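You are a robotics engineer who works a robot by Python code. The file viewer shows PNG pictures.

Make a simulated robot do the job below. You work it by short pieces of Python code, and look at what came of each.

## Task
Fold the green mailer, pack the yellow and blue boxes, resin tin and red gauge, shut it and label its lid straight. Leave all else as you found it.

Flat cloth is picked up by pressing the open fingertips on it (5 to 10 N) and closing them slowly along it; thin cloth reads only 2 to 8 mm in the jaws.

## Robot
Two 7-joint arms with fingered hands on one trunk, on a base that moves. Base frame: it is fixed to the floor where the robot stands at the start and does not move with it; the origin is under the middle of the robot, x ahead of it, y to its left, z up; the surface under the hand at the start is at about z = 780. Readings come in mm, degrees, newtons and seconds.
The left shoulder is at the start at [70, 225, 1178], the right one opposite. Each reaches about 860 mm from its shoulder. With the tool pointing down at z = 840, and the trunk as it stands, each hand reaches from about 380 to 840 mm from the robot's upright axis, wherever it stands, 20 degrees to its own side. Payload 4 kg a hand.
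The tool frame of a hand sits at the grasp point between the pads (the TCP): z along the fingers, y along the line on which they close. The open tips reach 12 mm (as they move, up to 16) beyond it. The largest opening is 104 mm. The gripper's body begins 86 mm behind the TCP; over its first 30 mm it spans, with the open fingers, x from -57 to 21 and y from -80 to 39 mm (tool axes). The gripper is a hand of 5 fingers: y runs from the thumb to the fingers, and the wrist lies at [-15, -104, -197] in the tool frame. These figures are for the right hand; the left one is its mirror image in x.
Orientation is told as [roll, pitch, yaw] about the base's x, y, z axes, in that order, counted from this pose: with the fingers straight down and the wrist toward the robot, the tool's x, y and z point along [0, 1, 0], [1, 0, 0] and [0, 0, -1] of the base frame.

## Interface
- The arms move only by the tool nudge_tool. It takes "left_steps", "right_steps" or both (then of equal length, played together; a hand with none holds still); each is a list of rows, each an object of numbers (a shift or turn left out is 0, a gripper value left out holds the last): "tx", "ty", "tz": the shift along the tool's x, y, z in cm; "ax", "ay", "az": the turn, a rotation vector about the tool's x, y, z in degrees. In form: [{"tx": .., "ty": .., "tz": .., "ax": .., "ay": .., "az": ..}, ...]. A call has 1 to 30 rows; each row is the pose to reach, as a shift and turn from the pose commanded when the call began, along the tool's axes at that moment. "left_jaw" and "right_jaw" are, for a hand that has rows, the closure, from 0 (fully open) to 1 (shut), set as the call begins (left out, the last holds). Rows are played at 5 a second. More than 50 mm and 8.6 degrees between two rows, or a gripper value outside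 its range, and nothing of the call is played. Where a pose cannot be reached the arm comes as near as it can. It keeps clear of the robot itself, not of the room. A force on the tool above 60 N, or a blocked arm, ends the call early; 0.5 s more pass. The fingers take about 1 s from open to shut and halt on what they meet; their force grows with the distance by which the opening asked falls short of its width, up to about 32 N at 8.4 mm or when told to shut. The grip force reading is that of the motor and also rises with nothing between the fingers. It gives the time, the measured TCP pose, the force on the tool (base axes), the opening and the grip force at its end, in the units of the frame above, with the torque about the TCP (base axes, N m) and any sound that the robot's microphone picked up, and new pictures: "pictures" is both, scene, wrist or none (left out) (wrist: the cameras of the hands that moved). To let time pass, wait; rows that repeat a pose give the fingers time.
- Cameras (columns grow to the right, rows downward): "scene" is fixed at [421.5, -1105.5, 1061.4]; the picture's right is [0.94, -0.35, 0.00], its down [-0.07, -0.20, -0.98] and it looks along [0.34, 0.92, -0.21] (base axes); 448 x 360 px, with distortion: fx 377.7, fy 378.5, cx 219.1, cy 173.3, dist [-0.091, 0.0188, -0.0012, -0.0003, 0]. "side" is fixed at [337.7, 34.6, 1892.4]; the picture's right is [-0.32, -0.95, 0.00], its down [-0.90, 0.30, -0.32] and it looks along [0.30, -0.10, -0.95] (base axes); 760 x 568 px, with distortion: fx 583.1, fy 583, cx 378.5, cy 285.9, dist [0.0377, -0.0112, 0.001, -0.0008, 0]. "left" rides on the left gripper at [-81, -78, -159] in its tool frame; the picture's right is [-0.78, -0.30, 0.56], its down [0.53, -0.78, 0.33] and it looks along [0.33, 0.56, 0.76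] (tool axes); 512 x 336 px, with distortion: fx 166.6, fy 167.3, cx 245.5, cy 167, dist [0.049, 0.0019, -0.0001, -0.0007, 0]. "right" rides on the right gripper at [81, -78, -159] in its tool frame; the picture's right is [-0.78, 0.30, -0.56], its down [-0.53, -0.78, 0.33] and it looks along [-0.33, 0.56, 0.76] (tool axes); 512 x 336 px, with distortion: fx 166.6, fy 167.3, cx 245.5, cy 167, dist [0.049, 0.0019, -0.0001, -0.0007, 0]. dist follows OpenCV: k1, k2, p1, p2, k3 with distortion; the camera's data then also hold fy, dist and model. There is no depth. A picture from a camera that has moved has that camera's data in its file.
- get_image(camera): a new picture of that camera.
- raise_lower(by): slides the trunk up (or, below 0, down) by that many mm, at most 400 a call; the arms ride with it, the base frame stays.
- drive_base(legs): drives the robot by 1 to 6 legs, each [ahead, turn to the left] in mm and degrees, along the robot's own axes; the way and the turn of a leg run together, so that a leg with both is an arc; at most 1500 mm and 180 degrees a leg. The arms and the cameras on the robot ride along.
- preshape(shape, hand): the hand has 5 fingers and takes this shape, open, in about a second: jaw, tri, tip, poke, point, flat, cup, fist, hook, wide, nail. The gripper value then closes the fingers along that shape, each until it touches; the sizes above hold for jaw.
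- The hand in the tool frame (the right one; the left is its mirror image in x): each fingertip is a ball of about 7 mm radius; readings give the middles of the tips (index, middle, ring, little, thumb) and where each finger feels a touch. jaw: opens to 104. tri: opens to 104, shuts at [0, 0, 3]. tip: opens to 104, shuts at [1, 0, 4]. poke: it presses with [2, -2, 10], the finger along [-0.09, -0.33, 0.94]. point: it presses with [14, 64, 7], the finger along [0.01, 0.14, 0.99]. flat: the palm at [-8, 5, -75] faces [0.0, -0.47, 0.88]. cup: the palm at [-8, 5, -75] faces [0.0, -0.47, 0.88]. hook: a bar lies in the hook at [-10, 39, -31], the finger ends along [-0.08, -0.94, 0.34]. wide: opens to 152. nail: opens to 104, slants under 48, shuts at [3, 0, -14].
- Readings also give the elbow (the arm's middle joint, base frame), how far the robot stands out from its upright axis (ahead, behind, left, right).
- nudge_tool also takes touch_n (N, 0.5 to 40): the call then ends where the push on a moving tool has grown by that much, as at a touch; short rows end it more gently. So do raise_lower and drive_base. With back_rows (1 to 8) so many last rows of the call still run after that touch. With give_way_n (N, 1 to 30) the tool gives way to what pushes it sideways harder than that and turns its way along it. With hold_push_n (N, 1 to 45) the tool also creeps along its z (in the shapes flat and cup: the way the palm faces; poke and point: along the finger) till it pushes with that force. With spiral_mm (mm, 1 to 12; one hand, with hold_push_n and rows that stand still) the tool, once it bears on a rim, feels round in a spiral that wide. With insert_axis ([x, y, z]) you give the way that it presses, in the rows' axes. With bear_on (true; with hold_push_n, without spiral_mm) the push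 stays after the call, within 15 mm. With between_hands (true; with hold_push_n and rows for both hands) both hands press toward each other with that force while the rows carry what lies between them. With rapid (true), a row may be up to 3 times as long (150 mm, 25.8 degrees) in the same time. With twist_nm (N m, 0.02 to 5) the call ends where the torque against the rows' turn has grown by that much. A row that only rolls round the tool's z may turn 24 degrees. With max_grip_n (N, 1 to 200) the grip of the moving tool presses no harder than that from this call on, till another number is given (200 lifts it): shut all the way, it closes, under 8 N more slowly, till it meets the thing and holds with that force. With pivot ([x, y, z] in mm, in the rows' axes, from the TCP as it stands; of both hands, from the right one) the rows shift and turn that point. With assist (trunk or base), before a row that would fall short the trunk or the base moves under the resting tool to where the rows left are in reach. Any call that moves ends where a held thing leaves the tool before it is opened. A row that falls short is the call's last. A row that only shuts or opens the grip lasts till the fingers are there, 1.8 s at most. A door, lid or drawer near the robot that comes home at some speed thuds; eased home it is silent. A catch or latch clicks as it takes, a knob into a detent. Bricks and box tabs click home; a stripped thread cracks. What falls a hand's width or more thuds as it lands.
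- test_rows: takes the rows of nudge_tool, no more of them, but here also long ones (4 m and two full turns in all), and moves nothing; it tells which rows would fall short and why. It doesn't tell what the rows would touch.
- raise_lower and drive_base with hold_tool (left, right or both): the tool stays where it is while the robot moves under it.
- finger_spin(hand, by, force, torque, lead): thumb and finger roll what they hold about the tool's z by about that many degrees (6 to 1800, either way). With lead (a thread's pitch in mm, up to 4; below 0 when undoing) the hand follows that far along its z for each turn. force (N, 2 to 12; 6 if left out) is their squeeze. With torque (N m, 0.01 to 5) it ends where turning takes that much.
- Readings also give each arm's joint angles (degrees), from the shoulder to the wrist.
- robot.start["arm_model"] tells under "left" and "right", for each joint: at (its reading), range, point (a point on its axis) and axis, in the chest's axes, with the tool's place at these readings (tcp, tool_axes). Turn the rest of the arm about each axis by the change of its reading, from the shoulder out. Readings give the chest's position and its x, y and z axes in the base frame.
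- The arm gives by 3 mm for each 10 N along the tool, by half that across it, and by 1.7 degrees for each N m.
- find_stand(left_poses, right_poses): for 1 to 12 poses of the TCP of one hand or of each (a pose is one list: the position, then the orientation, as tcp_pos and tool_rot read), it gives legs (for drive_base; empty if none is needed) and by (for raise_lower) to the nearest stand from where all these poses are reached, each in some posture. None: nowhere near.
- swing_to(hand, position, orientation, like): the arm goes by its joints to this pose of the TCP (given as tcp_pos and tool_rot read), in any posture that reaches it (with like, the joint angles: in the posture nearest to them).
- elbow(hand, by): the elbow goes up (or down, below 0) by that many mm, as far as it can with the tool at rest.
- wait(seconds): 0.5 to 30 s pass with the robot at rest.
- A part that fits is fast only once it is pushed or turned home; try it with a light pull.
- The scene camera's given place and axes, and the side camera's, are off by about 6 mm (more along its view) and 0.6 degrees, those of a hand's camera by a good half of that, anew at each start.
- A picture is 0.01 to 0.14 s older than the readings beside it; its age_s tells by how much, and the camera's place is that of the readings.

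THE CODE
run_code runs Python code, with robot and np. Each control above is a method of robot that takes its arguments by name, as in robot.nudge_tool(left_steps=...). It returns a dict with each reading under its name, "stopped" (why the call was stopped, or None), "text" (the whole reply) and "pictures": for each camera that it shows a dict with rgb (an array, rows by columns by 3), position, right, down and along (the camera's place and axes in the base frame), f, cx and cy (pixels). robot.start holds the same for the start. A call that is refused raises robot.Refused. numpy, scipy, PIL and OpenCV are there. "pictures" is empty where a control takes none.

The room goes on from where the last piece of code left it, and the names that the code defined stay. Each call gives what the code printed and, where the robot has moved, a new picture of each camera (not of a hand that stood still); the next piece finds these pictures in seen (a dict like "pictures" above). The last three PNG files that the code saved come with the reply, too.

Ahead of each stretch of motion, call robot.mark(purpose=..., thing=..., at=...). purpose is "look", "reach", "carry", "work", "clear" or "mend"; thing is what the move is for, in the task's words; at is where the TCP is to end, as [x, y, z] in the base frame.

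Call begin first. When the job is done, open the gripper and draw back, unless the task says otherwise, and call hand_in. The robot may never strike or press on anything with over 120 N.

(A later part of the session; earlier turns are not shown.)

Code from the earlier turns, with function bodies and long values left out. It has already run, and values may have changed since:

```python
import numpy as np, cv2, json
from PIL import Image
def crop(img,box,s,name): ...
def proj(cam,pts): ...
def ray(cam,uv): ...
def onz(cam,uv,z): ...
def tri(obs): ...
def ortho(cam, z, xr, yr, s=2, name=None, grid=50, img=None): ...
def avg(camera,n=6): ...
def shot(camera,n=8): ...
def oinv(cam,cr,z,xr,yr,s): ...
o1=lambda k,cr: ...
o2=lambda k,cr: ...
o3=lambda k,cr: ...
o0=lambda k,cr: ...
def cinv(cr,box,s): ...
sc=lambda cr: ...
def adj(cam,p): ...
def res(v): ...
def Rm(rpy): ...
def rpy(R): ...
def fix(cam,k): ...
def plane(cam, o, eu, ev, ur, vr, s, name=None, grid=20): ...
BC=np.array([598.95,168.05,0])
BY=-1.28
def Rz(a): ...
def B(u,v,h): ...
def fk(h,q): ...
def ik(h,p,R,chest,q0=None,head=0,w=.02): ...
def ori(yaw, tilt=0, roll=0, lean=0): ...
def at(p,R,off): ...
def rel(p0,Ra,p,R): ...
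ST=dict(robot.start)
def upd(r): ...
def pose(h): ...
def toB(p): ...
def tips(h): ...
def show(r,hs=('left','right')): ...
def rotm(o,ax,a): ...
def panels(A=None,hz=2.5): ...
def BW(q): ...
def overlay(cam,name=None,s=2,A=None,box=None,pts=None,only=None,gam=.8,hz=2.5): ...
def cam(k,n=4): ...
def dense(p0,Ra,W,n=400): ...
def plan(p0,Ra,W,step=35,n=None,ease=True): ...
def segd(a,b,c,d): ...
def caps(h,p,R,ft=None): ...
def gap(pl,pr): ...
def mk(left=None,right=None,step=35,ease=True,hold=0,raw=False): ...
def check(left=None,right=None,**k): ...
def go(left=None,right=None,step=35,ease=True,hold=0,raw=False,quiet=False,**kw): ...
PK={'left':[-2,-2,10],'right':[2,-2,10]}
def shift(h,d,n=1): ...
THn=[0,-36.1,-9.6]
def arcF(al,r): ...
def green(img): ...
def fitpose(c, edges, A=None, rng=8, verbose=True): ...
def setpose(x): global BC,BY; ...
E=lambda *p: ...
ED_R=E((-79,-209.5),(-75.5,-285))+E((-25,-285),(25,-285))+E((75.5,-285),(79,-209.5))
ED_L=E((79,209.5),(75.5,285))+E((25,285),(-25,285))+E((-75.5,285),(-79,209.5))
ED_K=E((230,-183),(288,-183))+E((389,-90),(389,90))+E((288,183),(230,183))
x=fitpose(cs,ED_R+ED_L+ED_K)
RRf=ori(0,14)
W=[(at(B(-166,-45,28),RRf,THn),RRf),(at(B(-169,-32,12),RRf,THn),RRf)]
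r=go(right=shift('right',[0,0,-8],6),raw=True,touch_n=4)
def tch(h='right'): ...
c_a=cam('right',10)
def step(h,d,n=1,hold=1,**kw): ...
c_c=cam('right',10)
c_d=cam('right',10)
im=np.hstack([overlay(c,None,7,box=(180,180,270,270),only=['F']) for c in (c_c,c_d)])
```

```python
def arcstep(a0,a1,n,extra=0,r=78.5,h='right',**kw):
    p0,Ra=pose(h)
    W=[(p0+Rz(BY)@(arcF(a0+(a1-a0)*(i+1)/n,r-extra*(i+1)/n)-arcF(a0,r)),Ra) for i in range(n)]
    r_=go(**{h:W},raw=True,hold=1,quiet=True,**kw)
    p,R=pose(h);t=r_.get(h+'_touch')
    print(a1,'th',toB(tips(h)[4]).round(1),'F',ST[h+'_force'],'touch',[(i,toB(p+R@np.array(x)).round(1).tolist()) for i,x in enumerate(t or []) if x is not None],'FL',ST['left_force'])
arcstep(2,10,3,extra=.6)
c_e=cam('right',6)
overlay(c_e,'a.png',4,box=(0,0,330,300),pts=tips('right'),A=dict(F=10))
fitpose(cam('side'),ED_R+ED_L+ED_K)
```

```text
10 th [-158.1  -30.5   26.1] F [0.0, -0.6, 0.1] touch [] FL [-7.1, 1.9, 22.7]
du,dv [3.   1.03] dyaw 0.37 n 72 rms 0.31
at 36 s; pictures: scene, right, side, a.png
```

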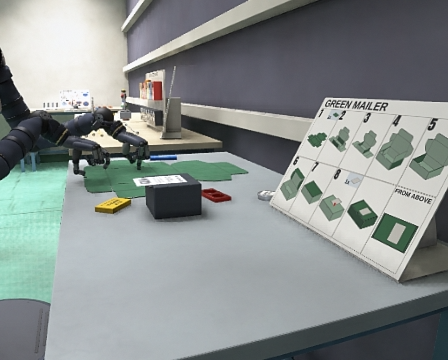

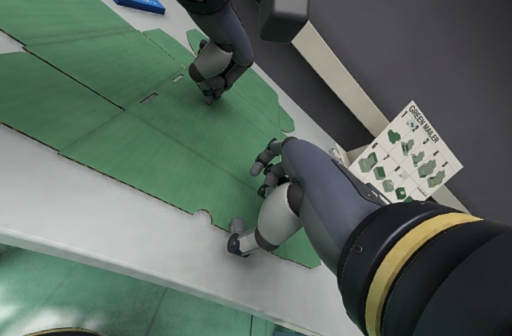

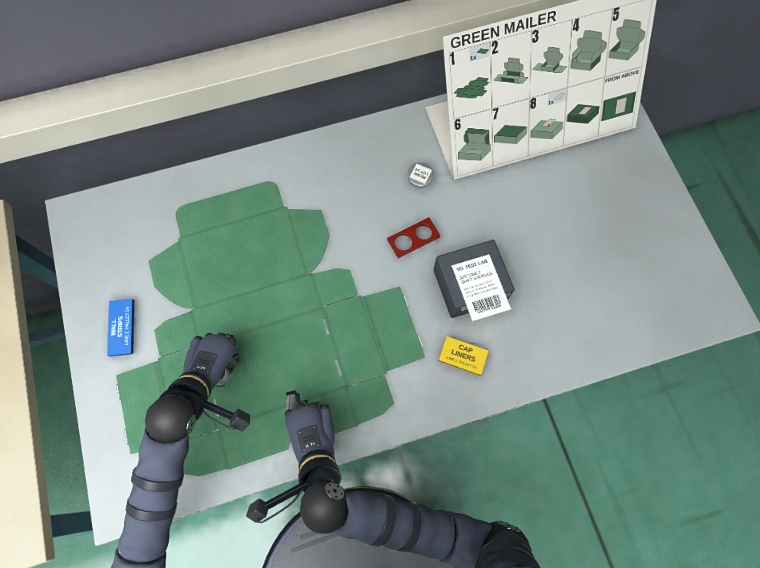

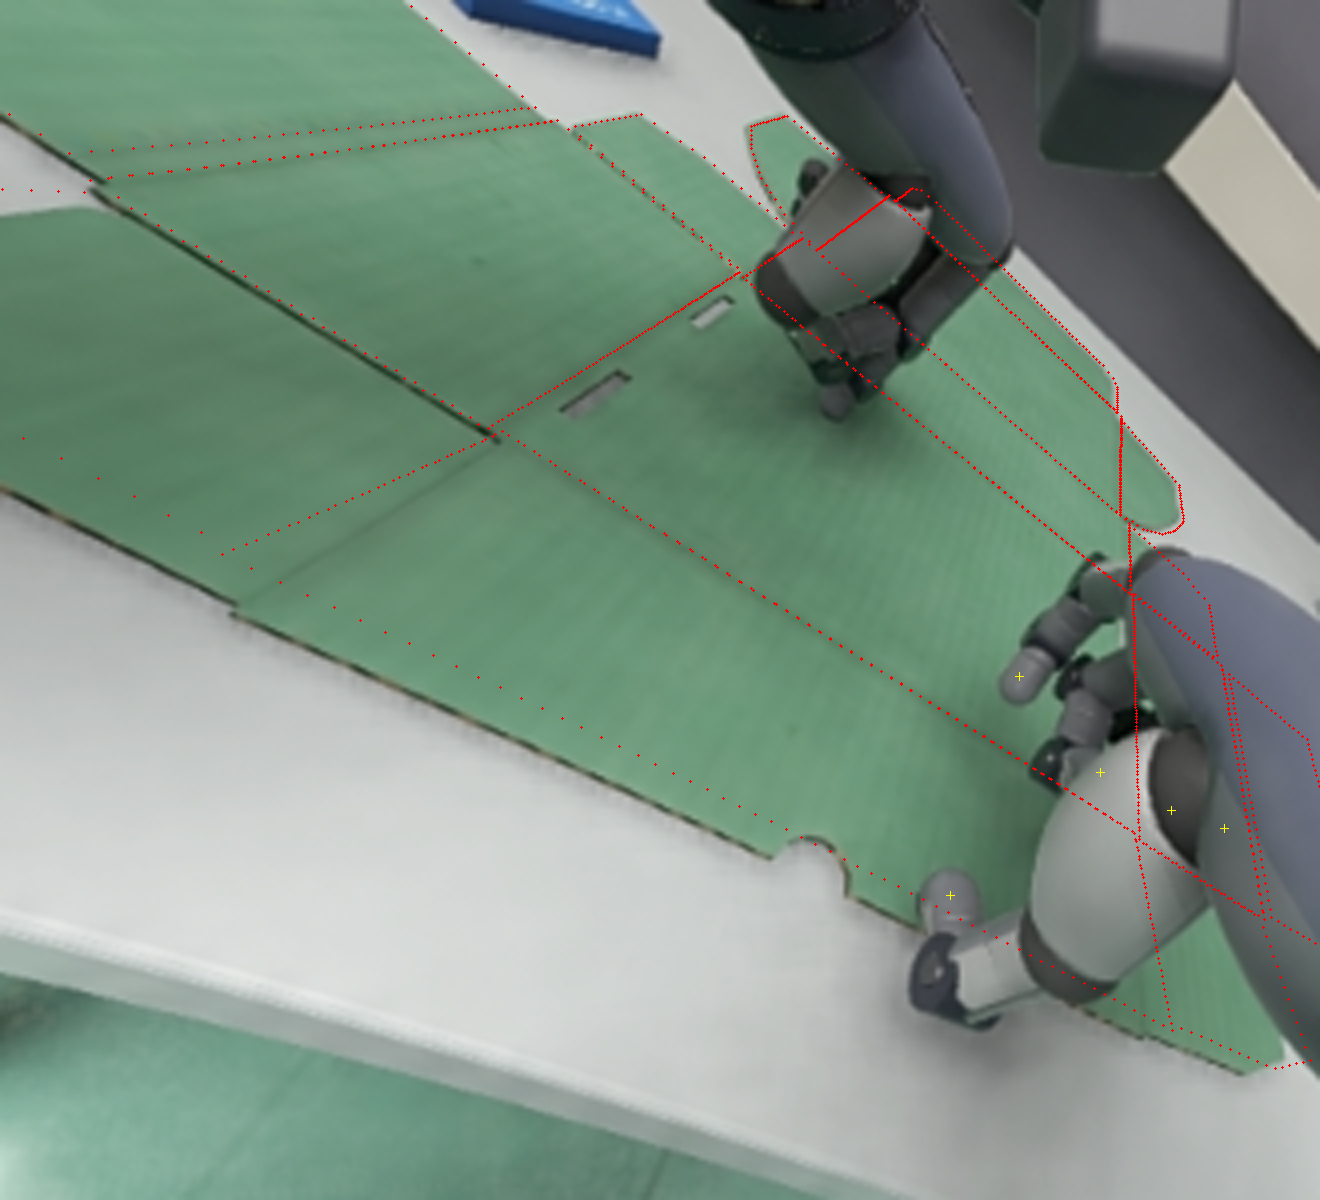

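```python
x=fitpose(cam('side'),ED_R+ED_L+ED_K);setpose(x-np.array([.26,.25,0]))
THo=[0.3,-59.3,1.8]
RRf=ori(0,10)
robot.mark(purpose='mend',thing='green mailer front wall',at=list(at(B(-168,-22,7),RRf,THo)))
W=[(at(B(-176,-26,20),ori(0,12),THo),ori(0,12)),(at(B(-168.5,-22,11),RRf,THo),RRf)]
go(right=W,step=8,right_jaw=0,quiet=True)
r=go(right=shift('right',[0,0,-7],6),raw=True,touch_n=2.5)
p,R=pose('right');print(ST['right_touch'],ST['right_fingertips'][4],toB(p+R@np.array(ST['right_touch'][4])))
c_a=cam('right',8);overlay(c_a,'a.png',7,box=(170,180,300,300),only=['F'],pts=tips('right'))
```

```text
du,dv [3.01 1.02] dyaw 0.38 n 71 rms 0.31
t 38.7 stopped: stopped in row 5 (right hand): the force on the tool changed by as much as was asked; the commanded pose now lies on the row's line, as far along as the tool got
  > left_touch: [[-4.6, 4.6, 10.8], -, -, -, -]
  > right_touch: [-, -, -, -, [-0.1, -61.0, 9.0]]
  > right joints allow a turn about the tool's z of: [40.0, -290.0]
  > stopped in row 5 (right hand): the force on the tool changed by as much as was asked; the commanded pose now lies on the row's line, as far along as the tool got
  right tcpB [-109.5  -21.5   19.4] rot [-0.2, -10.2, -0.6] F [0.3, 0.4, 0.8] w 97.3 g 0.0 q [4, 10, -50, 122, -26, -87, 48] elb [192, -97, 850]
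     indexB [-52.4 -22.5  27.6] thumbB [-167.8  -20.8    7.1]
[None, None, None, None, [-0.1, -61.0, 9.0]] [0.6, -59.6, 1.8] [-167.8930622   -21.51807658   -0.25953212]
at 39 s; pictures: scene, right, side, a.png
```

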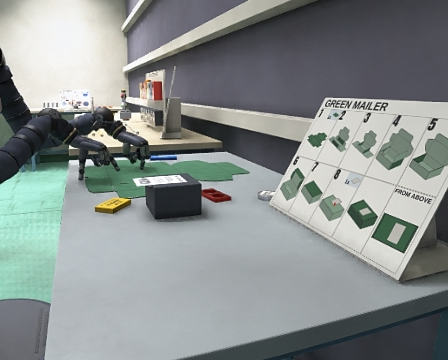

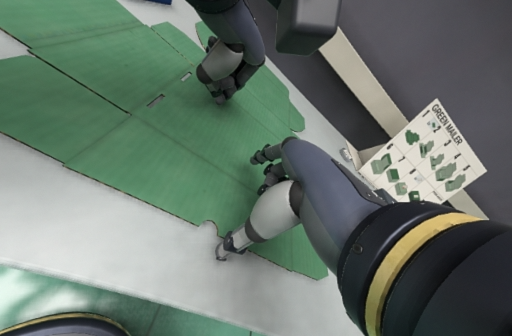

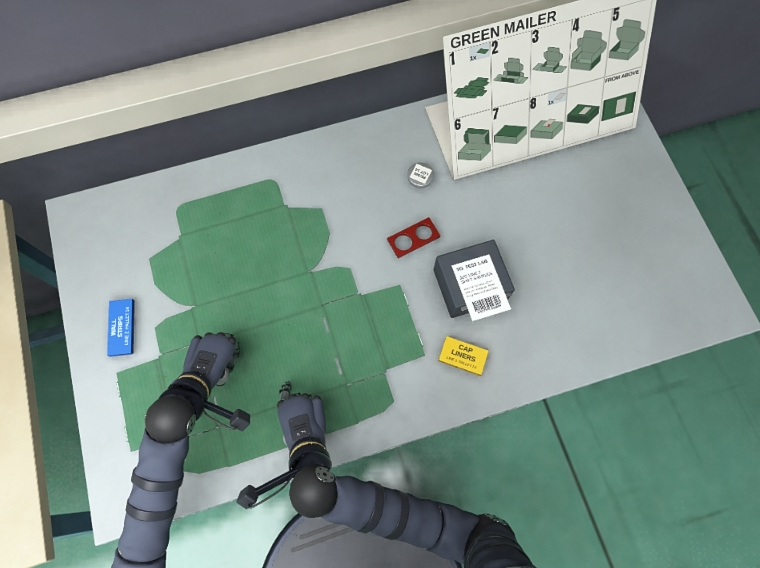

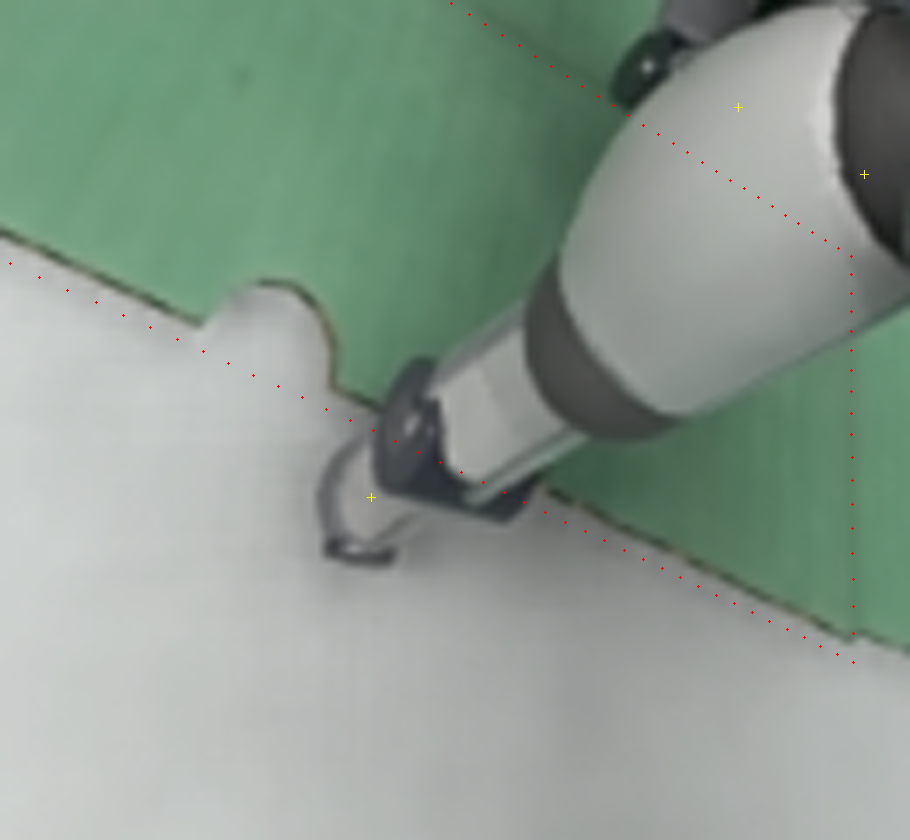

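```python
cs=cam('side');x=fitpose(cs,ED_R+ED_L+ED_K);show(ST,('left',))
plane(cs,B(0,0,2.5),-Rz(BY)[:,1],Rz(BY)[:,0],(-300,300),(-180,120),2.4,'a.png')
overlay(cam('left',6),'b.png',3)
```

```text
du,dv [ 3.83 -1.07] dyaw -0.0 n 74 rms 0.25
t 38.7 stopped: stopped in row 5 (right hand): the force on the tool changed by as much as was asked; the commanded pose now lies on the row's line, as far along as the tool got
  > left_touch: [[-4.6, 4.6, 10.8], -, -, -, -]
  > right_touch: [-, -, -, -, [-0.1, -61.0, 9.0]]
  > right joints allow a turn about the tool's z of: [40.0, -290.0]
  > stopped in row 5 (right hand): the force on the tool changed by as much as was asked; the commanded pose now lies on the row's line, as far along as the tool got
  left tcpB [35.8 62.9 13.2] rot [-0.1, -11.2, -31.6] F [-2.0, 2.0, 20.7] w 0.0 g 0.1 q [19, 14, -28, 100, 22, -62, 0] elb [272, 466, 878]
     indexB [37.3 59.5 11.3] thumbB [23.6 62.7 53.3]
at 43 s; pictures: a.png, b.png
```

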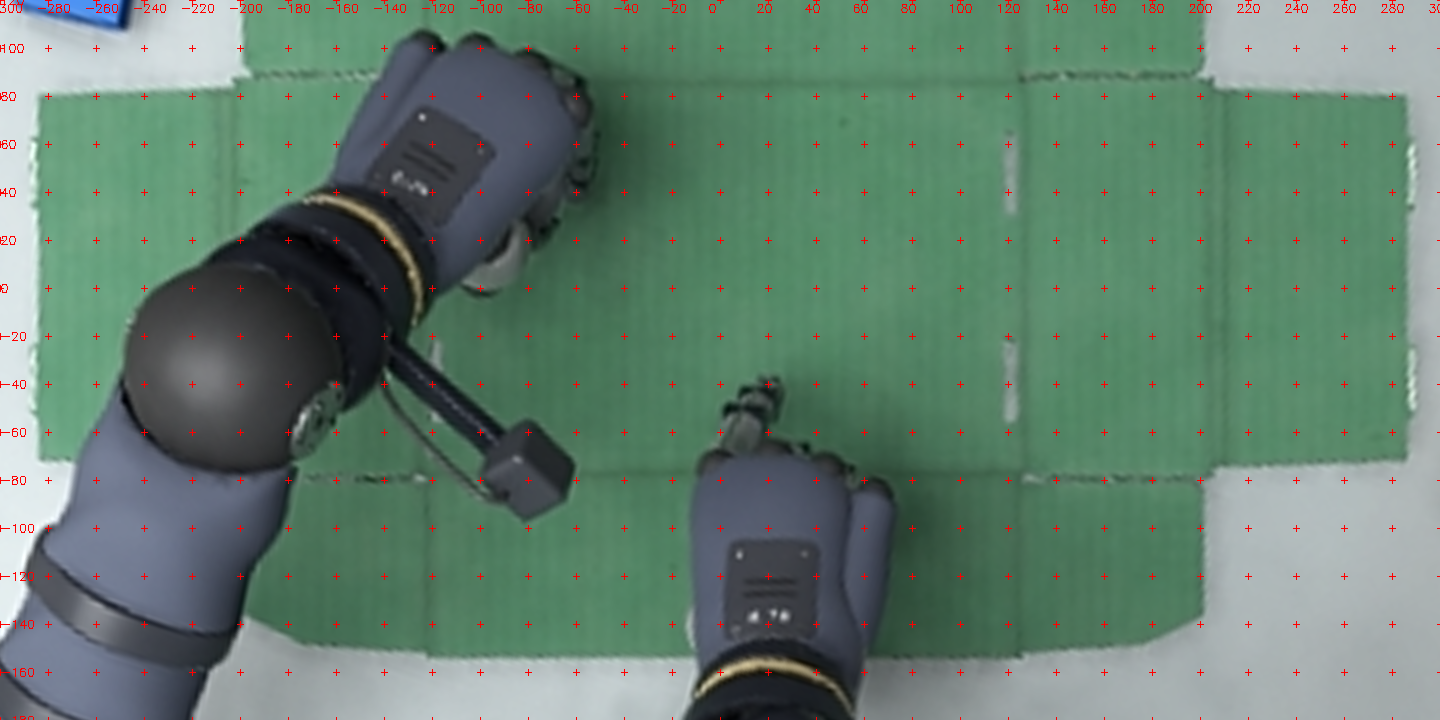

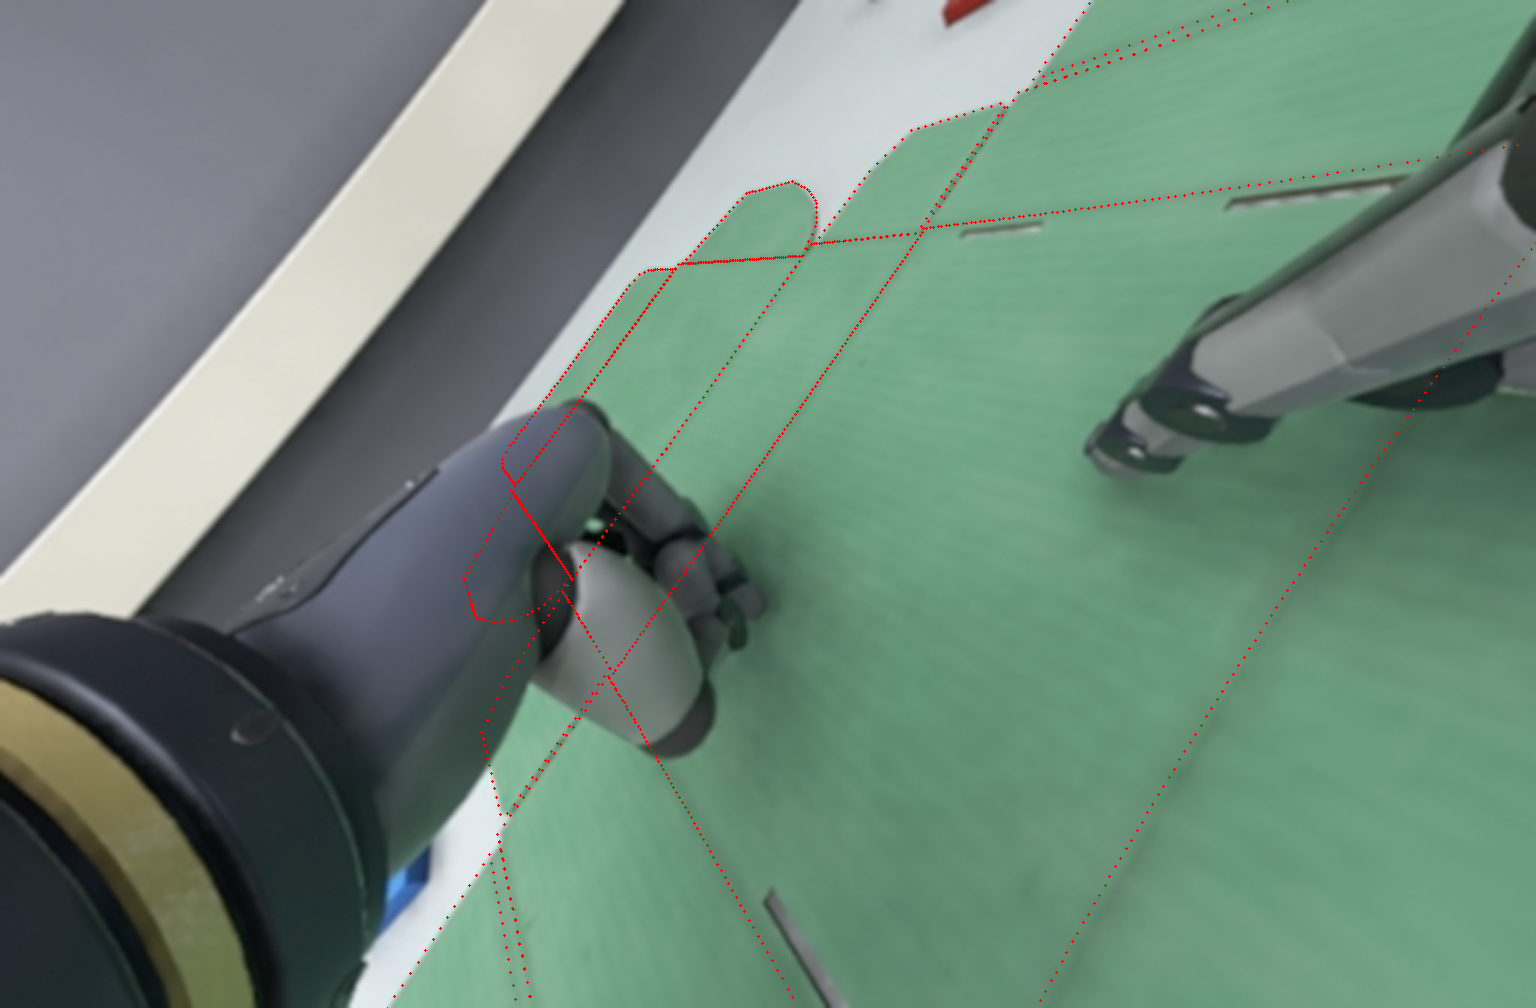

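```python
print(ST['left_fingertips'][0],ST['left_tcp_pos'])
r=upd(robot.wait(seconds=0.5));print(r['text'])
x=fitpose(cam('side',2),ED_R+ED_L+ED_K)
```

```text
[-2.2, 2.6, 2.5] [639.2, 231.2, 793.2]
t: 45.5
left_tcp_pos: [637.7, 230.3, 792.7]
left_tool_rot: [-0.1, -10.9, -31.4]
left_force: [-3.8, 1.0, 21.5]
left_mean force: [-3.99, 0.13, 20.11]
left_still pressing with: 20
left_wrist_torque: [-0.12, 0.06, -0.02]
left_grip_width: 0.0
left_grasp_force: 0.0
left_shape: poke
left_fingertips: [[-3.4, -5.2, 1.0], [9.4, -3.3, -47.0], [24.9, -6.7, -56.1], [38.1, -9.7, -60.9], [-6.7, -3.9, -41.0]]
left_touch: [[-6.4, -0.9, 8.9], -, -, -, -]
left_joint angles: [18.7, 13.8, -28.2, 100.2, 22.0, -61.8, 0.0]
left_elbow: [273.2, 466.1, 876.0]
right_tcp_pos: [493.0, 147.9, 799.5]
right_tool_rot: [-0.1, -10.1, -0.6]
right_force: [-0.2, -0.9, 1.0]
right_mean force: [-0.15, -0.73, 1.37]
right_wrist_torque: [0.01, 0.09, 0.01]
right_grip_width: 87.2
right_grasp_force: 0.0
right_shape: nail
right_fingertips: [[-0.9, 57.6, 2.0], [-9.2, -3.8, -46.8], [-25.6, -7.3, -55.4], [-36.7, -7.5, -61.7], [0.6, -55.6, 1.8]]
right_touch: [-, -, -, -, [4.3, -61.1, 8.7]]
right_joint angles: [4.5, 10.4, -50.0, 122.3, -26.0, -86.7, 47.7]
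right_elbow: [192.6, -97.8, 856.1]
trunk travel left (down, up): [-673.0, 267.0]
robot x, y, heading: [83.9, 169.6, 0.2]
stands out: [599.0, 270.0, 364.0, 345.0]
chest position: [78.5, 171.4, 1177.2]
chest axes: [[1.0, 0.0016, 0.0029], [-0.0016, 1.0, 0.0002], [-0.0029, -0.0002, 1.0]]
du,dv [ 1.74 -0.29] dyaw -0.0 n 74 rms 0.25
at 46 s; pictures: scene, right, side
```

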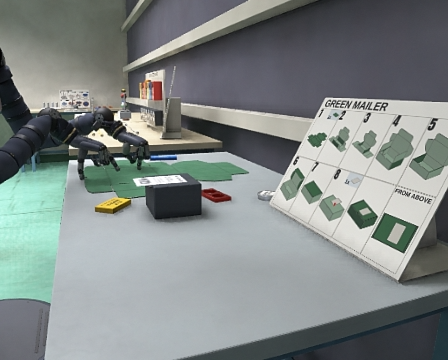

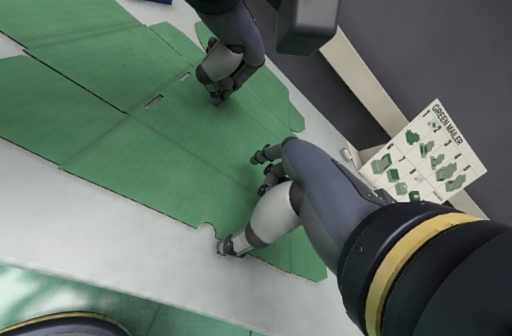

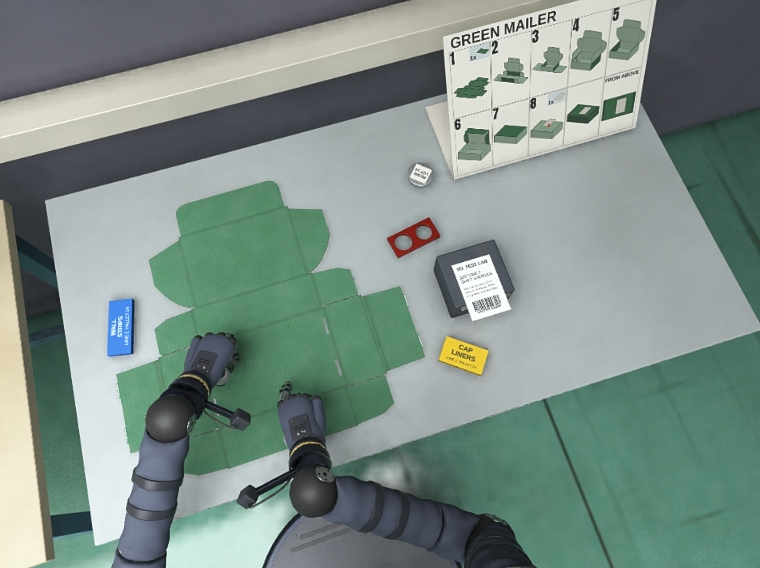

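```python
def rd(): print(ST['t'],'L',ST['left_fingertips'][0],ST['left_force'],toB(tips('left')[0]).round(1),'| R',ST['right_fingertips'][4],ST['right_fingertips'][0],ST['right_grip_width'],ST['right_force'])
rd()
r=upd(robot.nudge_tool(left_steps=[{}]*3,hold_push_n=13,bear_on=True));rd()
r=upd(robot.wait(seconds=0.8));rd()
x=fitpose(cam('side',2),ED_R+ED_L+ED_K)
c_a=cam('right',6);overlay(c_a,'a.png',7,box=(170,180,300,300),only=['F'],pts=tips('right'))
```

```text
45.5 L [-3.4, -5.2, 1.0] [-3.8, 1.0, 21.5] [28.4 61.6 10.7] | R [0.6, -55.6, 1.8] [-0.9, 57.6, 2.0] 87.2 [-0.2, -0.9, 1.0]
48.6 L [-1.5, 6.2, 3.8] [-5.4, 2.0, 14.9] [40.3 57.4  9.3] | R [0.6, -55.6, 1.8] [-0.9, 57.6, 2.0] 87.2 [0.8, 0.6, 2.2]
49.4 L [-2.2, 3.8, 3.7] [0.6, -0.6, 14.0] [38.7 57.7  9.6] | R [1.2, -56.2, 1.2] [-0.9, 57.6, 2.0] 87.2 [-0.5, 1.1, 3.6]
du,dv [ 2.72 -0.61] dyaw -0.07 n 74 rms 0.24
at 50 s; pictures: scene, side, a.png
```

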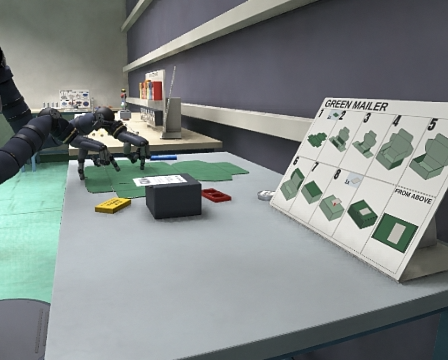

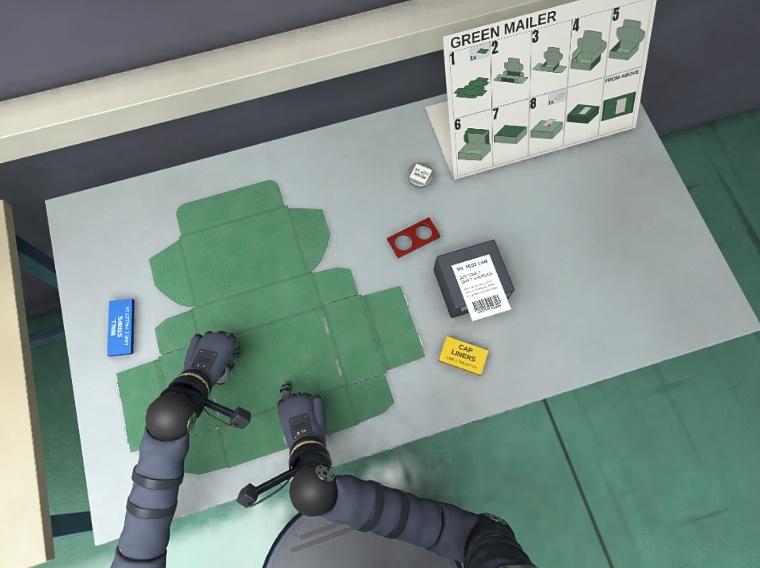

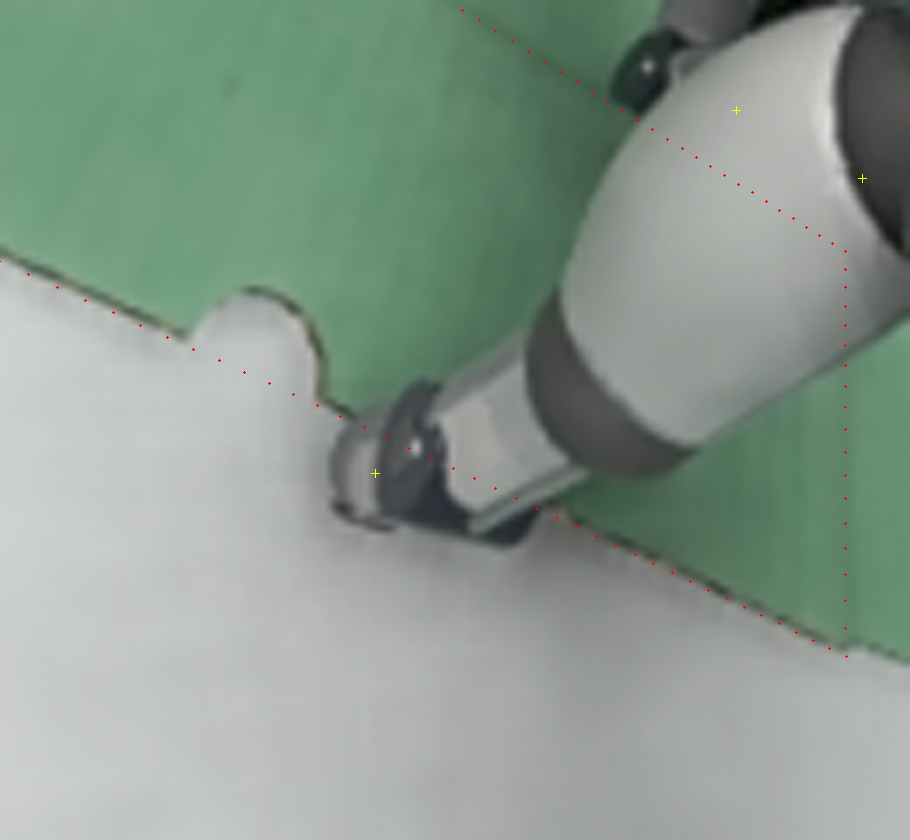

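```python
x=fitpose(cam('side',2),ED_R+ED_L+ED_K);setpose(x-np.array([.26,.25,0]))
p,R=pose('right');c0=toB(p+R@np.array(THo));print(c0)
CT=np.array(THo)+ori(0,10).T@(Rz(BY)@np.array([5.8,0,-4.0]))   # point of the pad that meets the board's corner
v0=-22;hb=c0[2]-4.0+0.3
def Wc(u,h,tilt): R=ori(0,tilt);return (at(B(u,v0,h),R,CT),R)
ue=-159
W=[Wc(ue-2,hb,10),Wc(ue+.5,hb,10),Wc(ue+2.5,hb,10),Wc(ue+4,hb,10),Wc(ue+4.3,hb+1.2,16),Wc(ue+4.5,hb+2.8,23),Wc(ue+4.6,hb+4.6,30),Wc(ue+4.8,hb+6.6,37),Wc(ue+5.2,hb+9.5,43)]
for al in (11,15,20):
    e=arcF(al,78-4.8);W.append(Wc(e[0],hb+78*np.sin(np.radians(al)),43))
PL,rows=mk(right=W,raw=True);print(robot.test_rows(**rows)['text'])
print(min(gap(pose('left'),w) for w in W))
```

```text
du,dv [ 2.3  -0.47] dyaw -0.01 n 74 rms 0.24
[-170.09870697  -21.4096738     7.63336114]
every row is in reach
right fingertips at the last pose, as now bent (base frame): [[533.0, 147.0, 891.0], [454.0, 138.0, 884.0], [445.0, 122.0, 889.0], [441.0, 110.0, 892.0], [449.0, 147.0, 813.0]]
(35.7, 'cam', 'f0a')
at 52 s; pictures: scene, side
```

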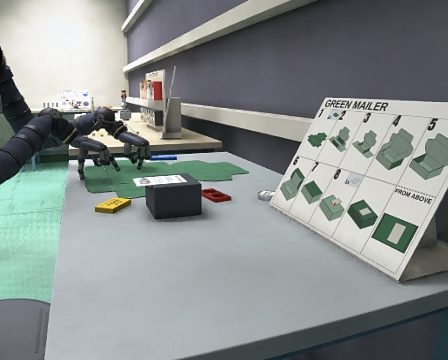

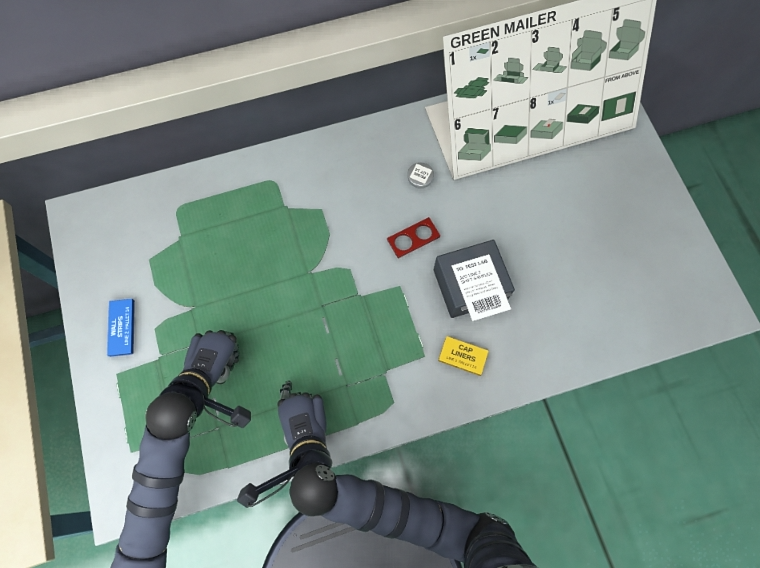

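```python
robot.mark(purpose='work',thing='green mailer front wall',at=list(W[-1][0]))
r=go(right=[Wc(ue-4,hb,10)]+W,raw=True,right_jaw=0);rd()
c_a=cam('right',4);overlay(c_a,'a.png',4,box=(0,40,330,336),A=dict(F=20),only=['F','base','eFR','eFL'],pts=tips('right'))
fitpose(cam('side',1),ED_R+ED_L+ED_K)
```

```text
t 55.7 stopped: None
  > left_touch: [[-6.9, -7.6, 7.1], -, -, -, -]
  > right joints allow a turn about the tool's z of: [50.0, -280.0]
  right tcpB [-114.8  -21.5   71.3] rot [-0.2, -43.1, -0.3] F [-0.3, -0.8, 0.3] w 96.9 g 0.0 q [-1, 19, -63, 123, -66, -71, 69] elb [154, -144, 860]
     indexB [-71.4 -22.3 109.2] thumbB [-156.4  -21.7   29. ]
55.7 L [-3.8, -8.0, -0.8] [1.7, -2.0, 13.1] [25.2 62.4 11.5] | R [0.0, -59.3, 2.4] [-0.9, 57.6, 2.0] 96.9 [-0.3, -0.8, 0.3]
du,dv [0.51 0.23] dyaw -0.02 n 74 rms 0.25
at 56 s; pictures: scene, right, side, a.png
```

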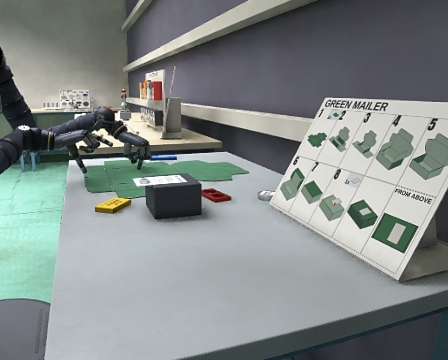

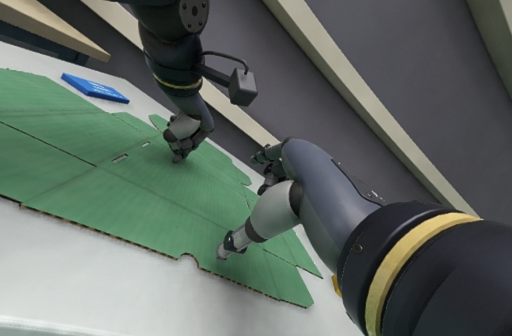

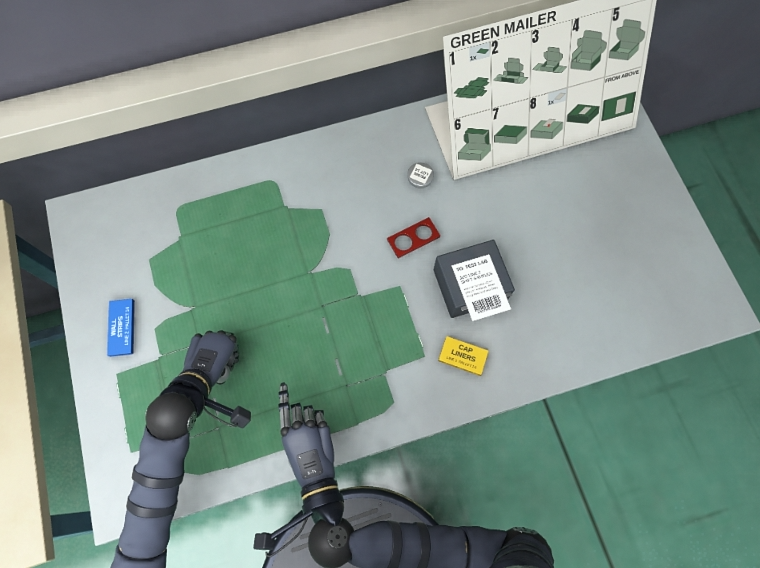

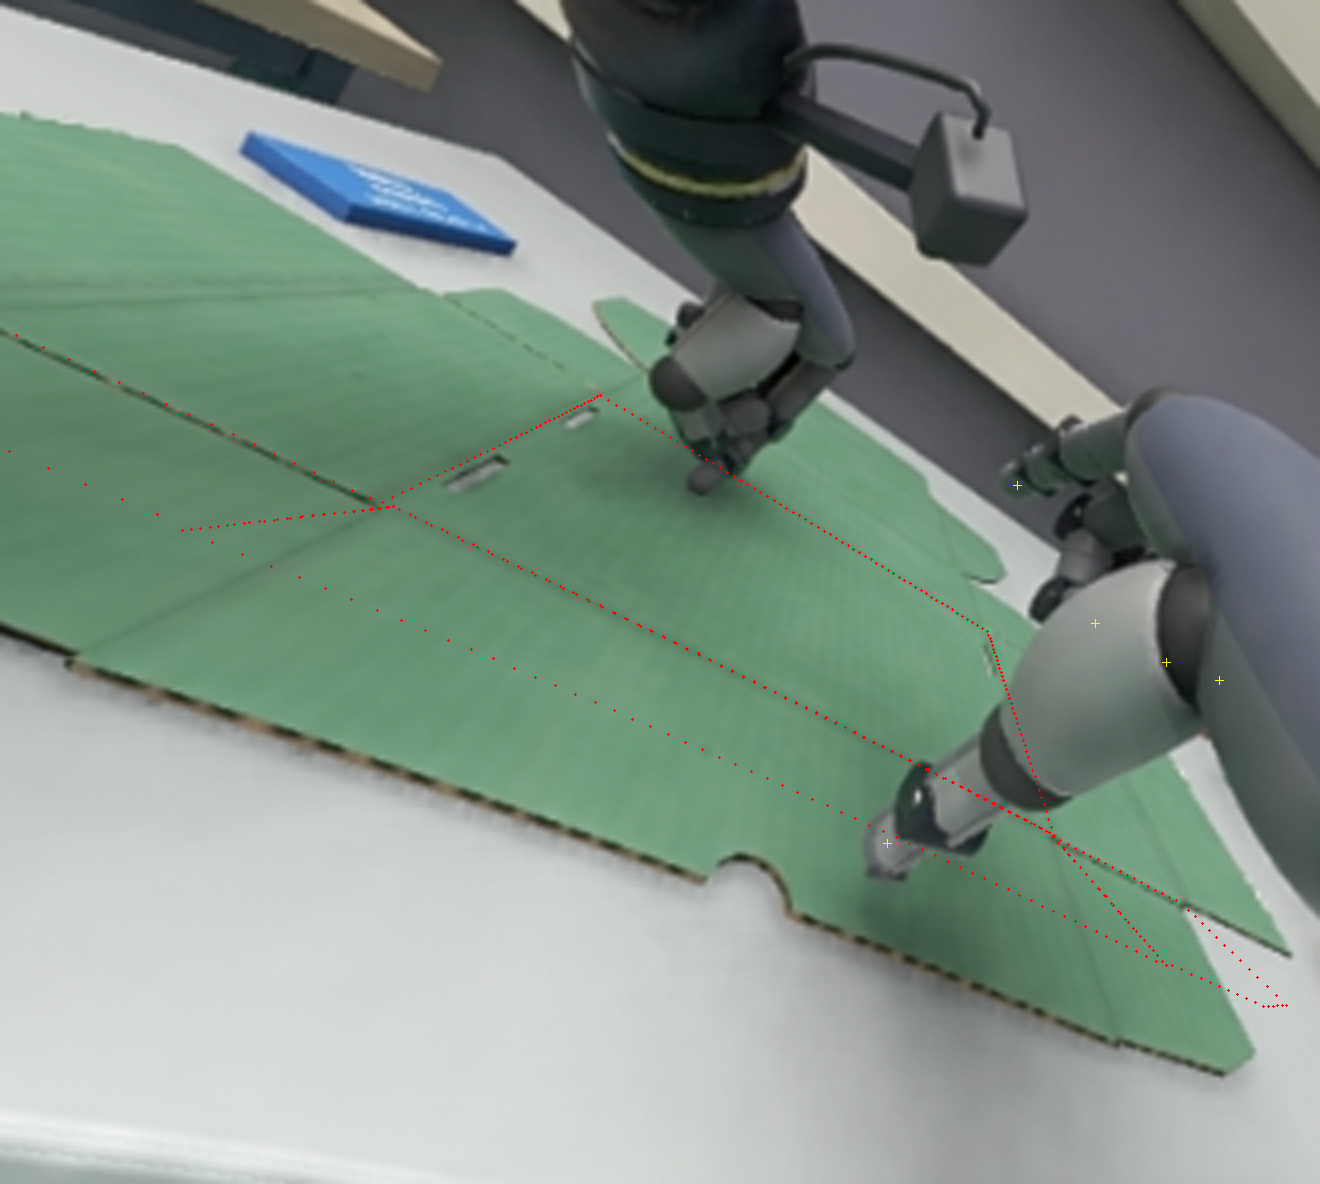

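```python
def unit(v): v=np.array(v,float);return v/np.linalg.norm(v)
def paddle(h,d,n):
    # d: line from knuckles to fingertips, n: the way the finger pads face (box axes)
    d=unit(d);n=np.array(n,float);n=unit(n-d*(n@d))
    y=.41*d-.912*n;z=.912*d+.41*n;y=unit(y);z=unit(z-y*(z@y))
    return Rz(BY)@np.array([np.cross(y,z),y,z]).T
def dirv(yaw,down): return np.array([np.cos(np.radians(yaw))*np.cos(np.radians(down)),np.sin(np.radians(yaw))*np.cos(np.radians(down)),-np.sin(np.radians(down))])
nK=lambda th:np.array([-np.sin(np.radians(th)),0,np.cos(np.radians(th))])
print(BC,BY,'table edge u',toB([391,168,780]))
MID=[-11,59,4]
sh=np.array([-167,0,0]);ch=np.array([-25,171,1178.])
def ikchain(h,poses,ch,q=None):
    q=np.array(ST[h+'_joint angles'] if q is None else q,float)
    for n,(p,R) in poses:
        q,e,pts=ik(h,p,R,ch,q);print(n,q.round(),round(e,1),'elbow',pts[3].round(),'wrist',pts[5].round())
    return q
def PP(u,v,h,R,off): return (at(B(u,v,h)+sh,R,off),R)
ikchain('right',[('mid',PP(120,-200,170,paddle('right',dirv(55,25),nK(90)),MID)),
 ('pre',PP(215,-205,55,paddle('right',dirv(65,12),nK(25)),MID)),
 ('in',PP(245,-100,50,paddle('right',dirv(65,10),nK(20)),MID)),
 ('60',PP(81+160*.5,-100,139,paddle('right',dirv(85,10),nK(55)),MID)),
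 ('125',PP(81-86,-100,123,paddle('right',dirv(100,10),nK(100)),MID)),
 ('front',PP(-145,-70,-15,ori(40,30),THn))],ch)
ikchain('left',[('tip',PP(-74,50,-4,ori(-40,30),PK['left'])),('hold',PP(-15,50,2,ori(-40,30),PK['left'])),('hold90',PP(-10,55,2,ori(-85,20),PK['left']))],ch)
```

```text
[604.86314018 167.83596485   0.        ] -0.5015701219658747 table edge u [-213.85638165   -1.70811586    0.        ]
mid [  7.  22.  11. 115.  67. -67.  32.] 0.0 elbow [  99. -184.  879.] wrist [ 368. -189. 1035.]
pre [ 31.  16.  10.  65.  72. -80.  78.] 0.0 elbow [ 226. -148.  918.] wrist [ 523. -236.  945.]
in [ 35.   6.   5.  60.  67. -72.  84.] 0.0 elbow [250. -93. 922.] wrist [ 557. -136.  934.]
60 [ 30.  12.   5.  79.  79. -88.  53.] 0.0 elbow [ 223. -125.  909.] wrist [ 518. -168.  996.]
125 [   9.   11.   13.   96.   94. -101.    5.] 0.0 elbow [ 113. -123.  862.] wrist [ 409. -189.  933.]
front [-34.   4. -11. 127.  41. -39. -50.] 0.0 elbow [-121.  -71.  892.] wrist [184. -10. 893.]
tip [-16.  28. -29. 125.  20. -29.  -4.] 0.0 elbow [-17. 545. 890.] wrist [229. 356. 904.]
hold [ -4.  28. -30. 118.  26. -32.  -4.] 0.0 elbow [ 40. 541. 881.] wrist [288. 356. 910.]
hold90 [ 19.  26. -28.  97.  80. -70. -61.] 0.0 elbow [158. 530. 898.] wrist [432. 391. 942.]
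at 56 s; pictures: none, as the robot has not moved
```

```python
RLd=ori(-40,30);TIPL=[-2.4,0.8,2.5]
Rmid=paddle('right',dirv(55,25),nK(90))
Lw=[(at(B(36,58,24),ori(-33,15),TIPL),ori(-33,15)),(at(B(33,50,24),RLd,TIPL),RLd)]
Rw=[(at(B(-30,-110,150),ori(25,55,20),MID),ori(25,55,20)),(at(B(60,-200,170),Rmid,MID),Rmid)]
PL=check(Lw,Rw)
print([rpy(R).round() for p,R in PL['right']])
```

```text
rows 12 hand gap (48.9, 'cam', 'f0a')
every row is in reach
left fingertips at the last pose, as now bent (base frame): [[631.0, 224.0, 794.0], [624.0, 247.0, 836.0], [629.0, 264.0, 842.0], [635.0, 277.0, 845.0], [617.0, 233.0, 831.0]]
right fingertips at the last pose, as now bent (base frame): [[661.0, -29.0, 962.0], [593.0, -69.0, 974.0], [589.0, -84.0, 964.0], [588.0, -94.0, 956.0], [545.0, -16.0, 955.0]]
[array([  4., -44.,  -1.]), array([ 12., -47.,  -3.]), array([ 21., -49.,  -6.]), array([ 29., -48.,  -9.]), array([ 34., -42., -10.]), array([ 38., -36., -11.]), array([ 43., -30., -11.]), array([ 47., -24., -11.]), array([ 51., -18., -10.]), array([ 55., -12.,  -9.]), array([59., -6., -8.]), array([61., -4., -7.])]
at 58 s; pictures: scene, side
```

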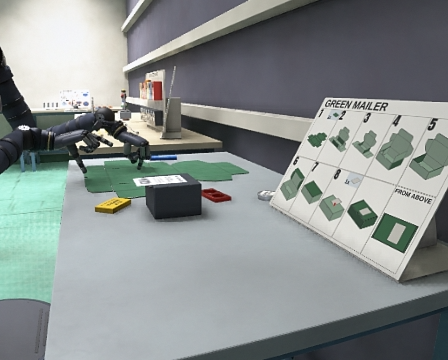

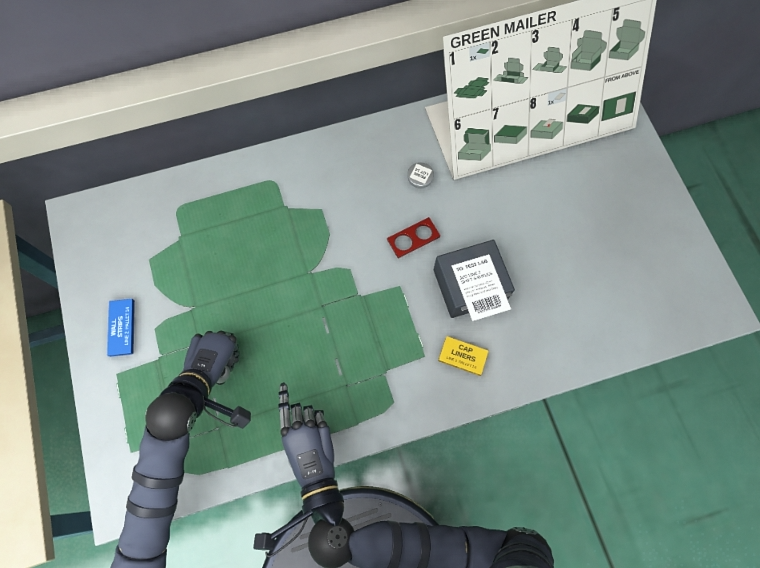

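```python
robot.mark(purpose='reach',thing='green mailer',at=list(Lw[-1][0]+[-107,0,0]))
go(Lw,Rw,quiet=True)
r=upd(robot.drive_base(legs=[[-107,0]]))
r=upd(robot.preshape(shape='jaw',hand='right'));show(r);print(ST['chest position'],ST['left_fingertips'][0])
x=fitpose(cam('side',2),ED_R+ED_L+ED_K);setpose(x-np.array([.26,.25,0]))
```

```text
t 63.8 stopped: None
  left tcpB [-74.   54.1  15.6] rot [-0.1, -29.1, -40.3] F [-0.2, 0.9, 0.8] w 0.0 g 0.1 q [13, 22, -29, 100, 40, -35, -15] elb [134, 511, 880]
     indexB [-74.4  50.5  13.2] thumbB [-95.   64.8  50.1]
  right tcpB [-106.4 -193.1  179.5] rot [60.4, -3.5, -6.4] F [1.3, -0.7, -0.6] w 101.1 g 0.0 q [75, 76, -100, 115, 52, -1, 92] elb [142, -369, 1148]
     indexB [ -49.6 -193.2  186.3] thumbB [-165.  -184.9  174.7]
[-25.3, 172.2, 1177.4] [-3.0, 0.6, 3.1]
du,dv [0.55 0.26] dyaw -0.02 n 78 rms 0.32
at 64 s; pictures: scene, right, left, side
```

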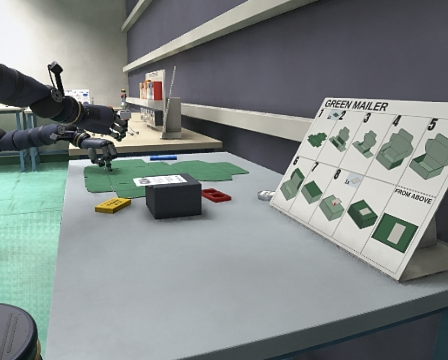

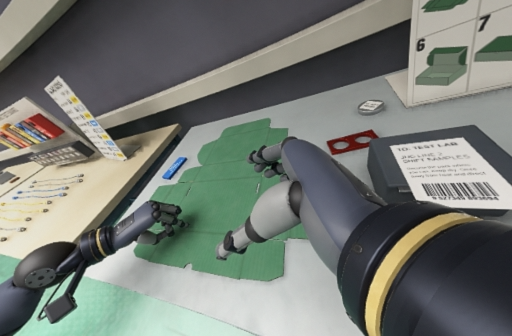

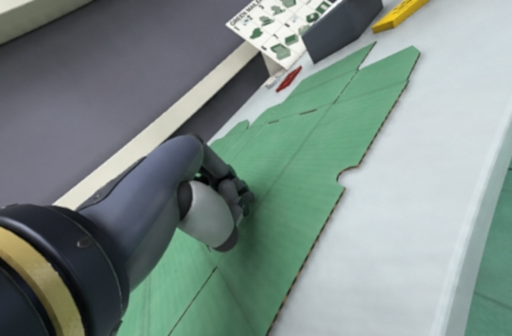

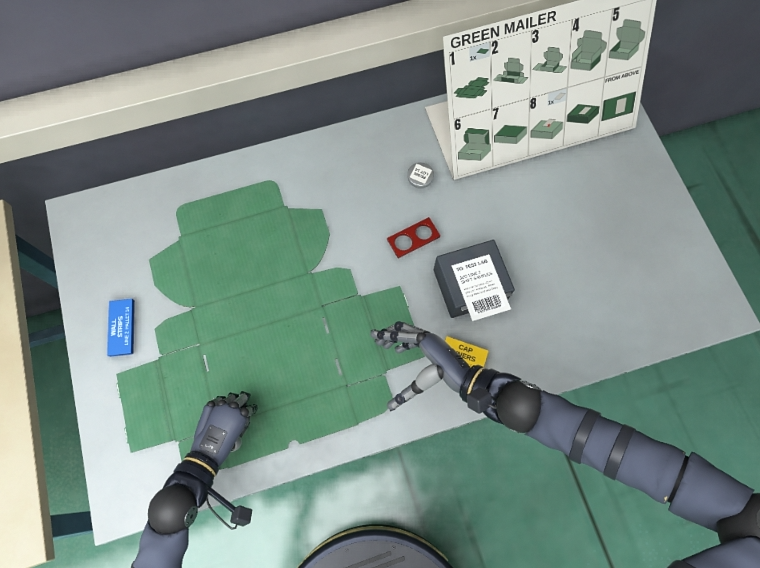

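```python
robot.mark(purpose='work',thing='green mailer',at=list(pose('left')[0]+[-131,0,-4]))
W=shift('left',[4,0,-2.5],1)
r=go(left=W,raw=True,hold=2,hold_push_n=8)
r=go(left=shift('left',[-135,0,0],1),step=16,hold_push_n=8)
print(ST['left_fingertips'][0])
setpose([-135,0,0]);cs=cam('side',2);x=fitpose(cs,ED_R+ED_L+ED_K,rng=14);setpose(x);x=fitpose(cs,ED_R+ED_L+ED_K);setpose(x-np.array([.26,.25,0]))
print(BC,BY,toB(tips('left')[0]),'edge',toB([391,168,780]))
```

```text
t 64.7 stopped: None
  > left_touch: [[-2.7, -2.4, 7.5], -, -, -, -]
  > left joints allow a turn about the tool's z of: [270.0, -30.0]
  left tcpB [-68.8  53.1   9.9] rot [-0.1, -29.5, -40.5] F [-1.4, -0.6, 8.0] w 0.0 g 0.1 q [14, 22, -30, 98, 41, -34, -17] elb [136, 510, 881]
     indexB [-70.5  51.    7.5] thumbB [-89.9  64.   44.3]
t 67.2 stopped: None
  > left_touch: [[-3.1, 4.9, 9.6], -, -, -, -]
  > left joints allow a turn about the tool's z of: [290.0, -30.0]
  left tcpB [-199.5   51.5    9.9] rot [-0.1, -30.6, -40.3] F [4.1, -2.6, 15.7] w 0.0 g 0.1 q [-9, 24, -26, 120, 28, -32, -12] elb [13, 524, 876]
     indexB [-196.6   46.6    9.1] thumbB [-221.2   62.6   43.8]
[-1.8, 4.2, 3.4]
du,dv [-10.97   1.41] dyaw 3.75 n 13 rms 1.27
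du,dv [ 0.   -1.14] dyaw 0.89 n 20 rms 2.21
[459.02226674 169.17560988   0.        ] 4.126049812266147 [-46.49659969  50.56698801   9.11415961] edge [-67.93055103   3.72170234   0.        ]
at 67 s; pictures: scene, left, side
```

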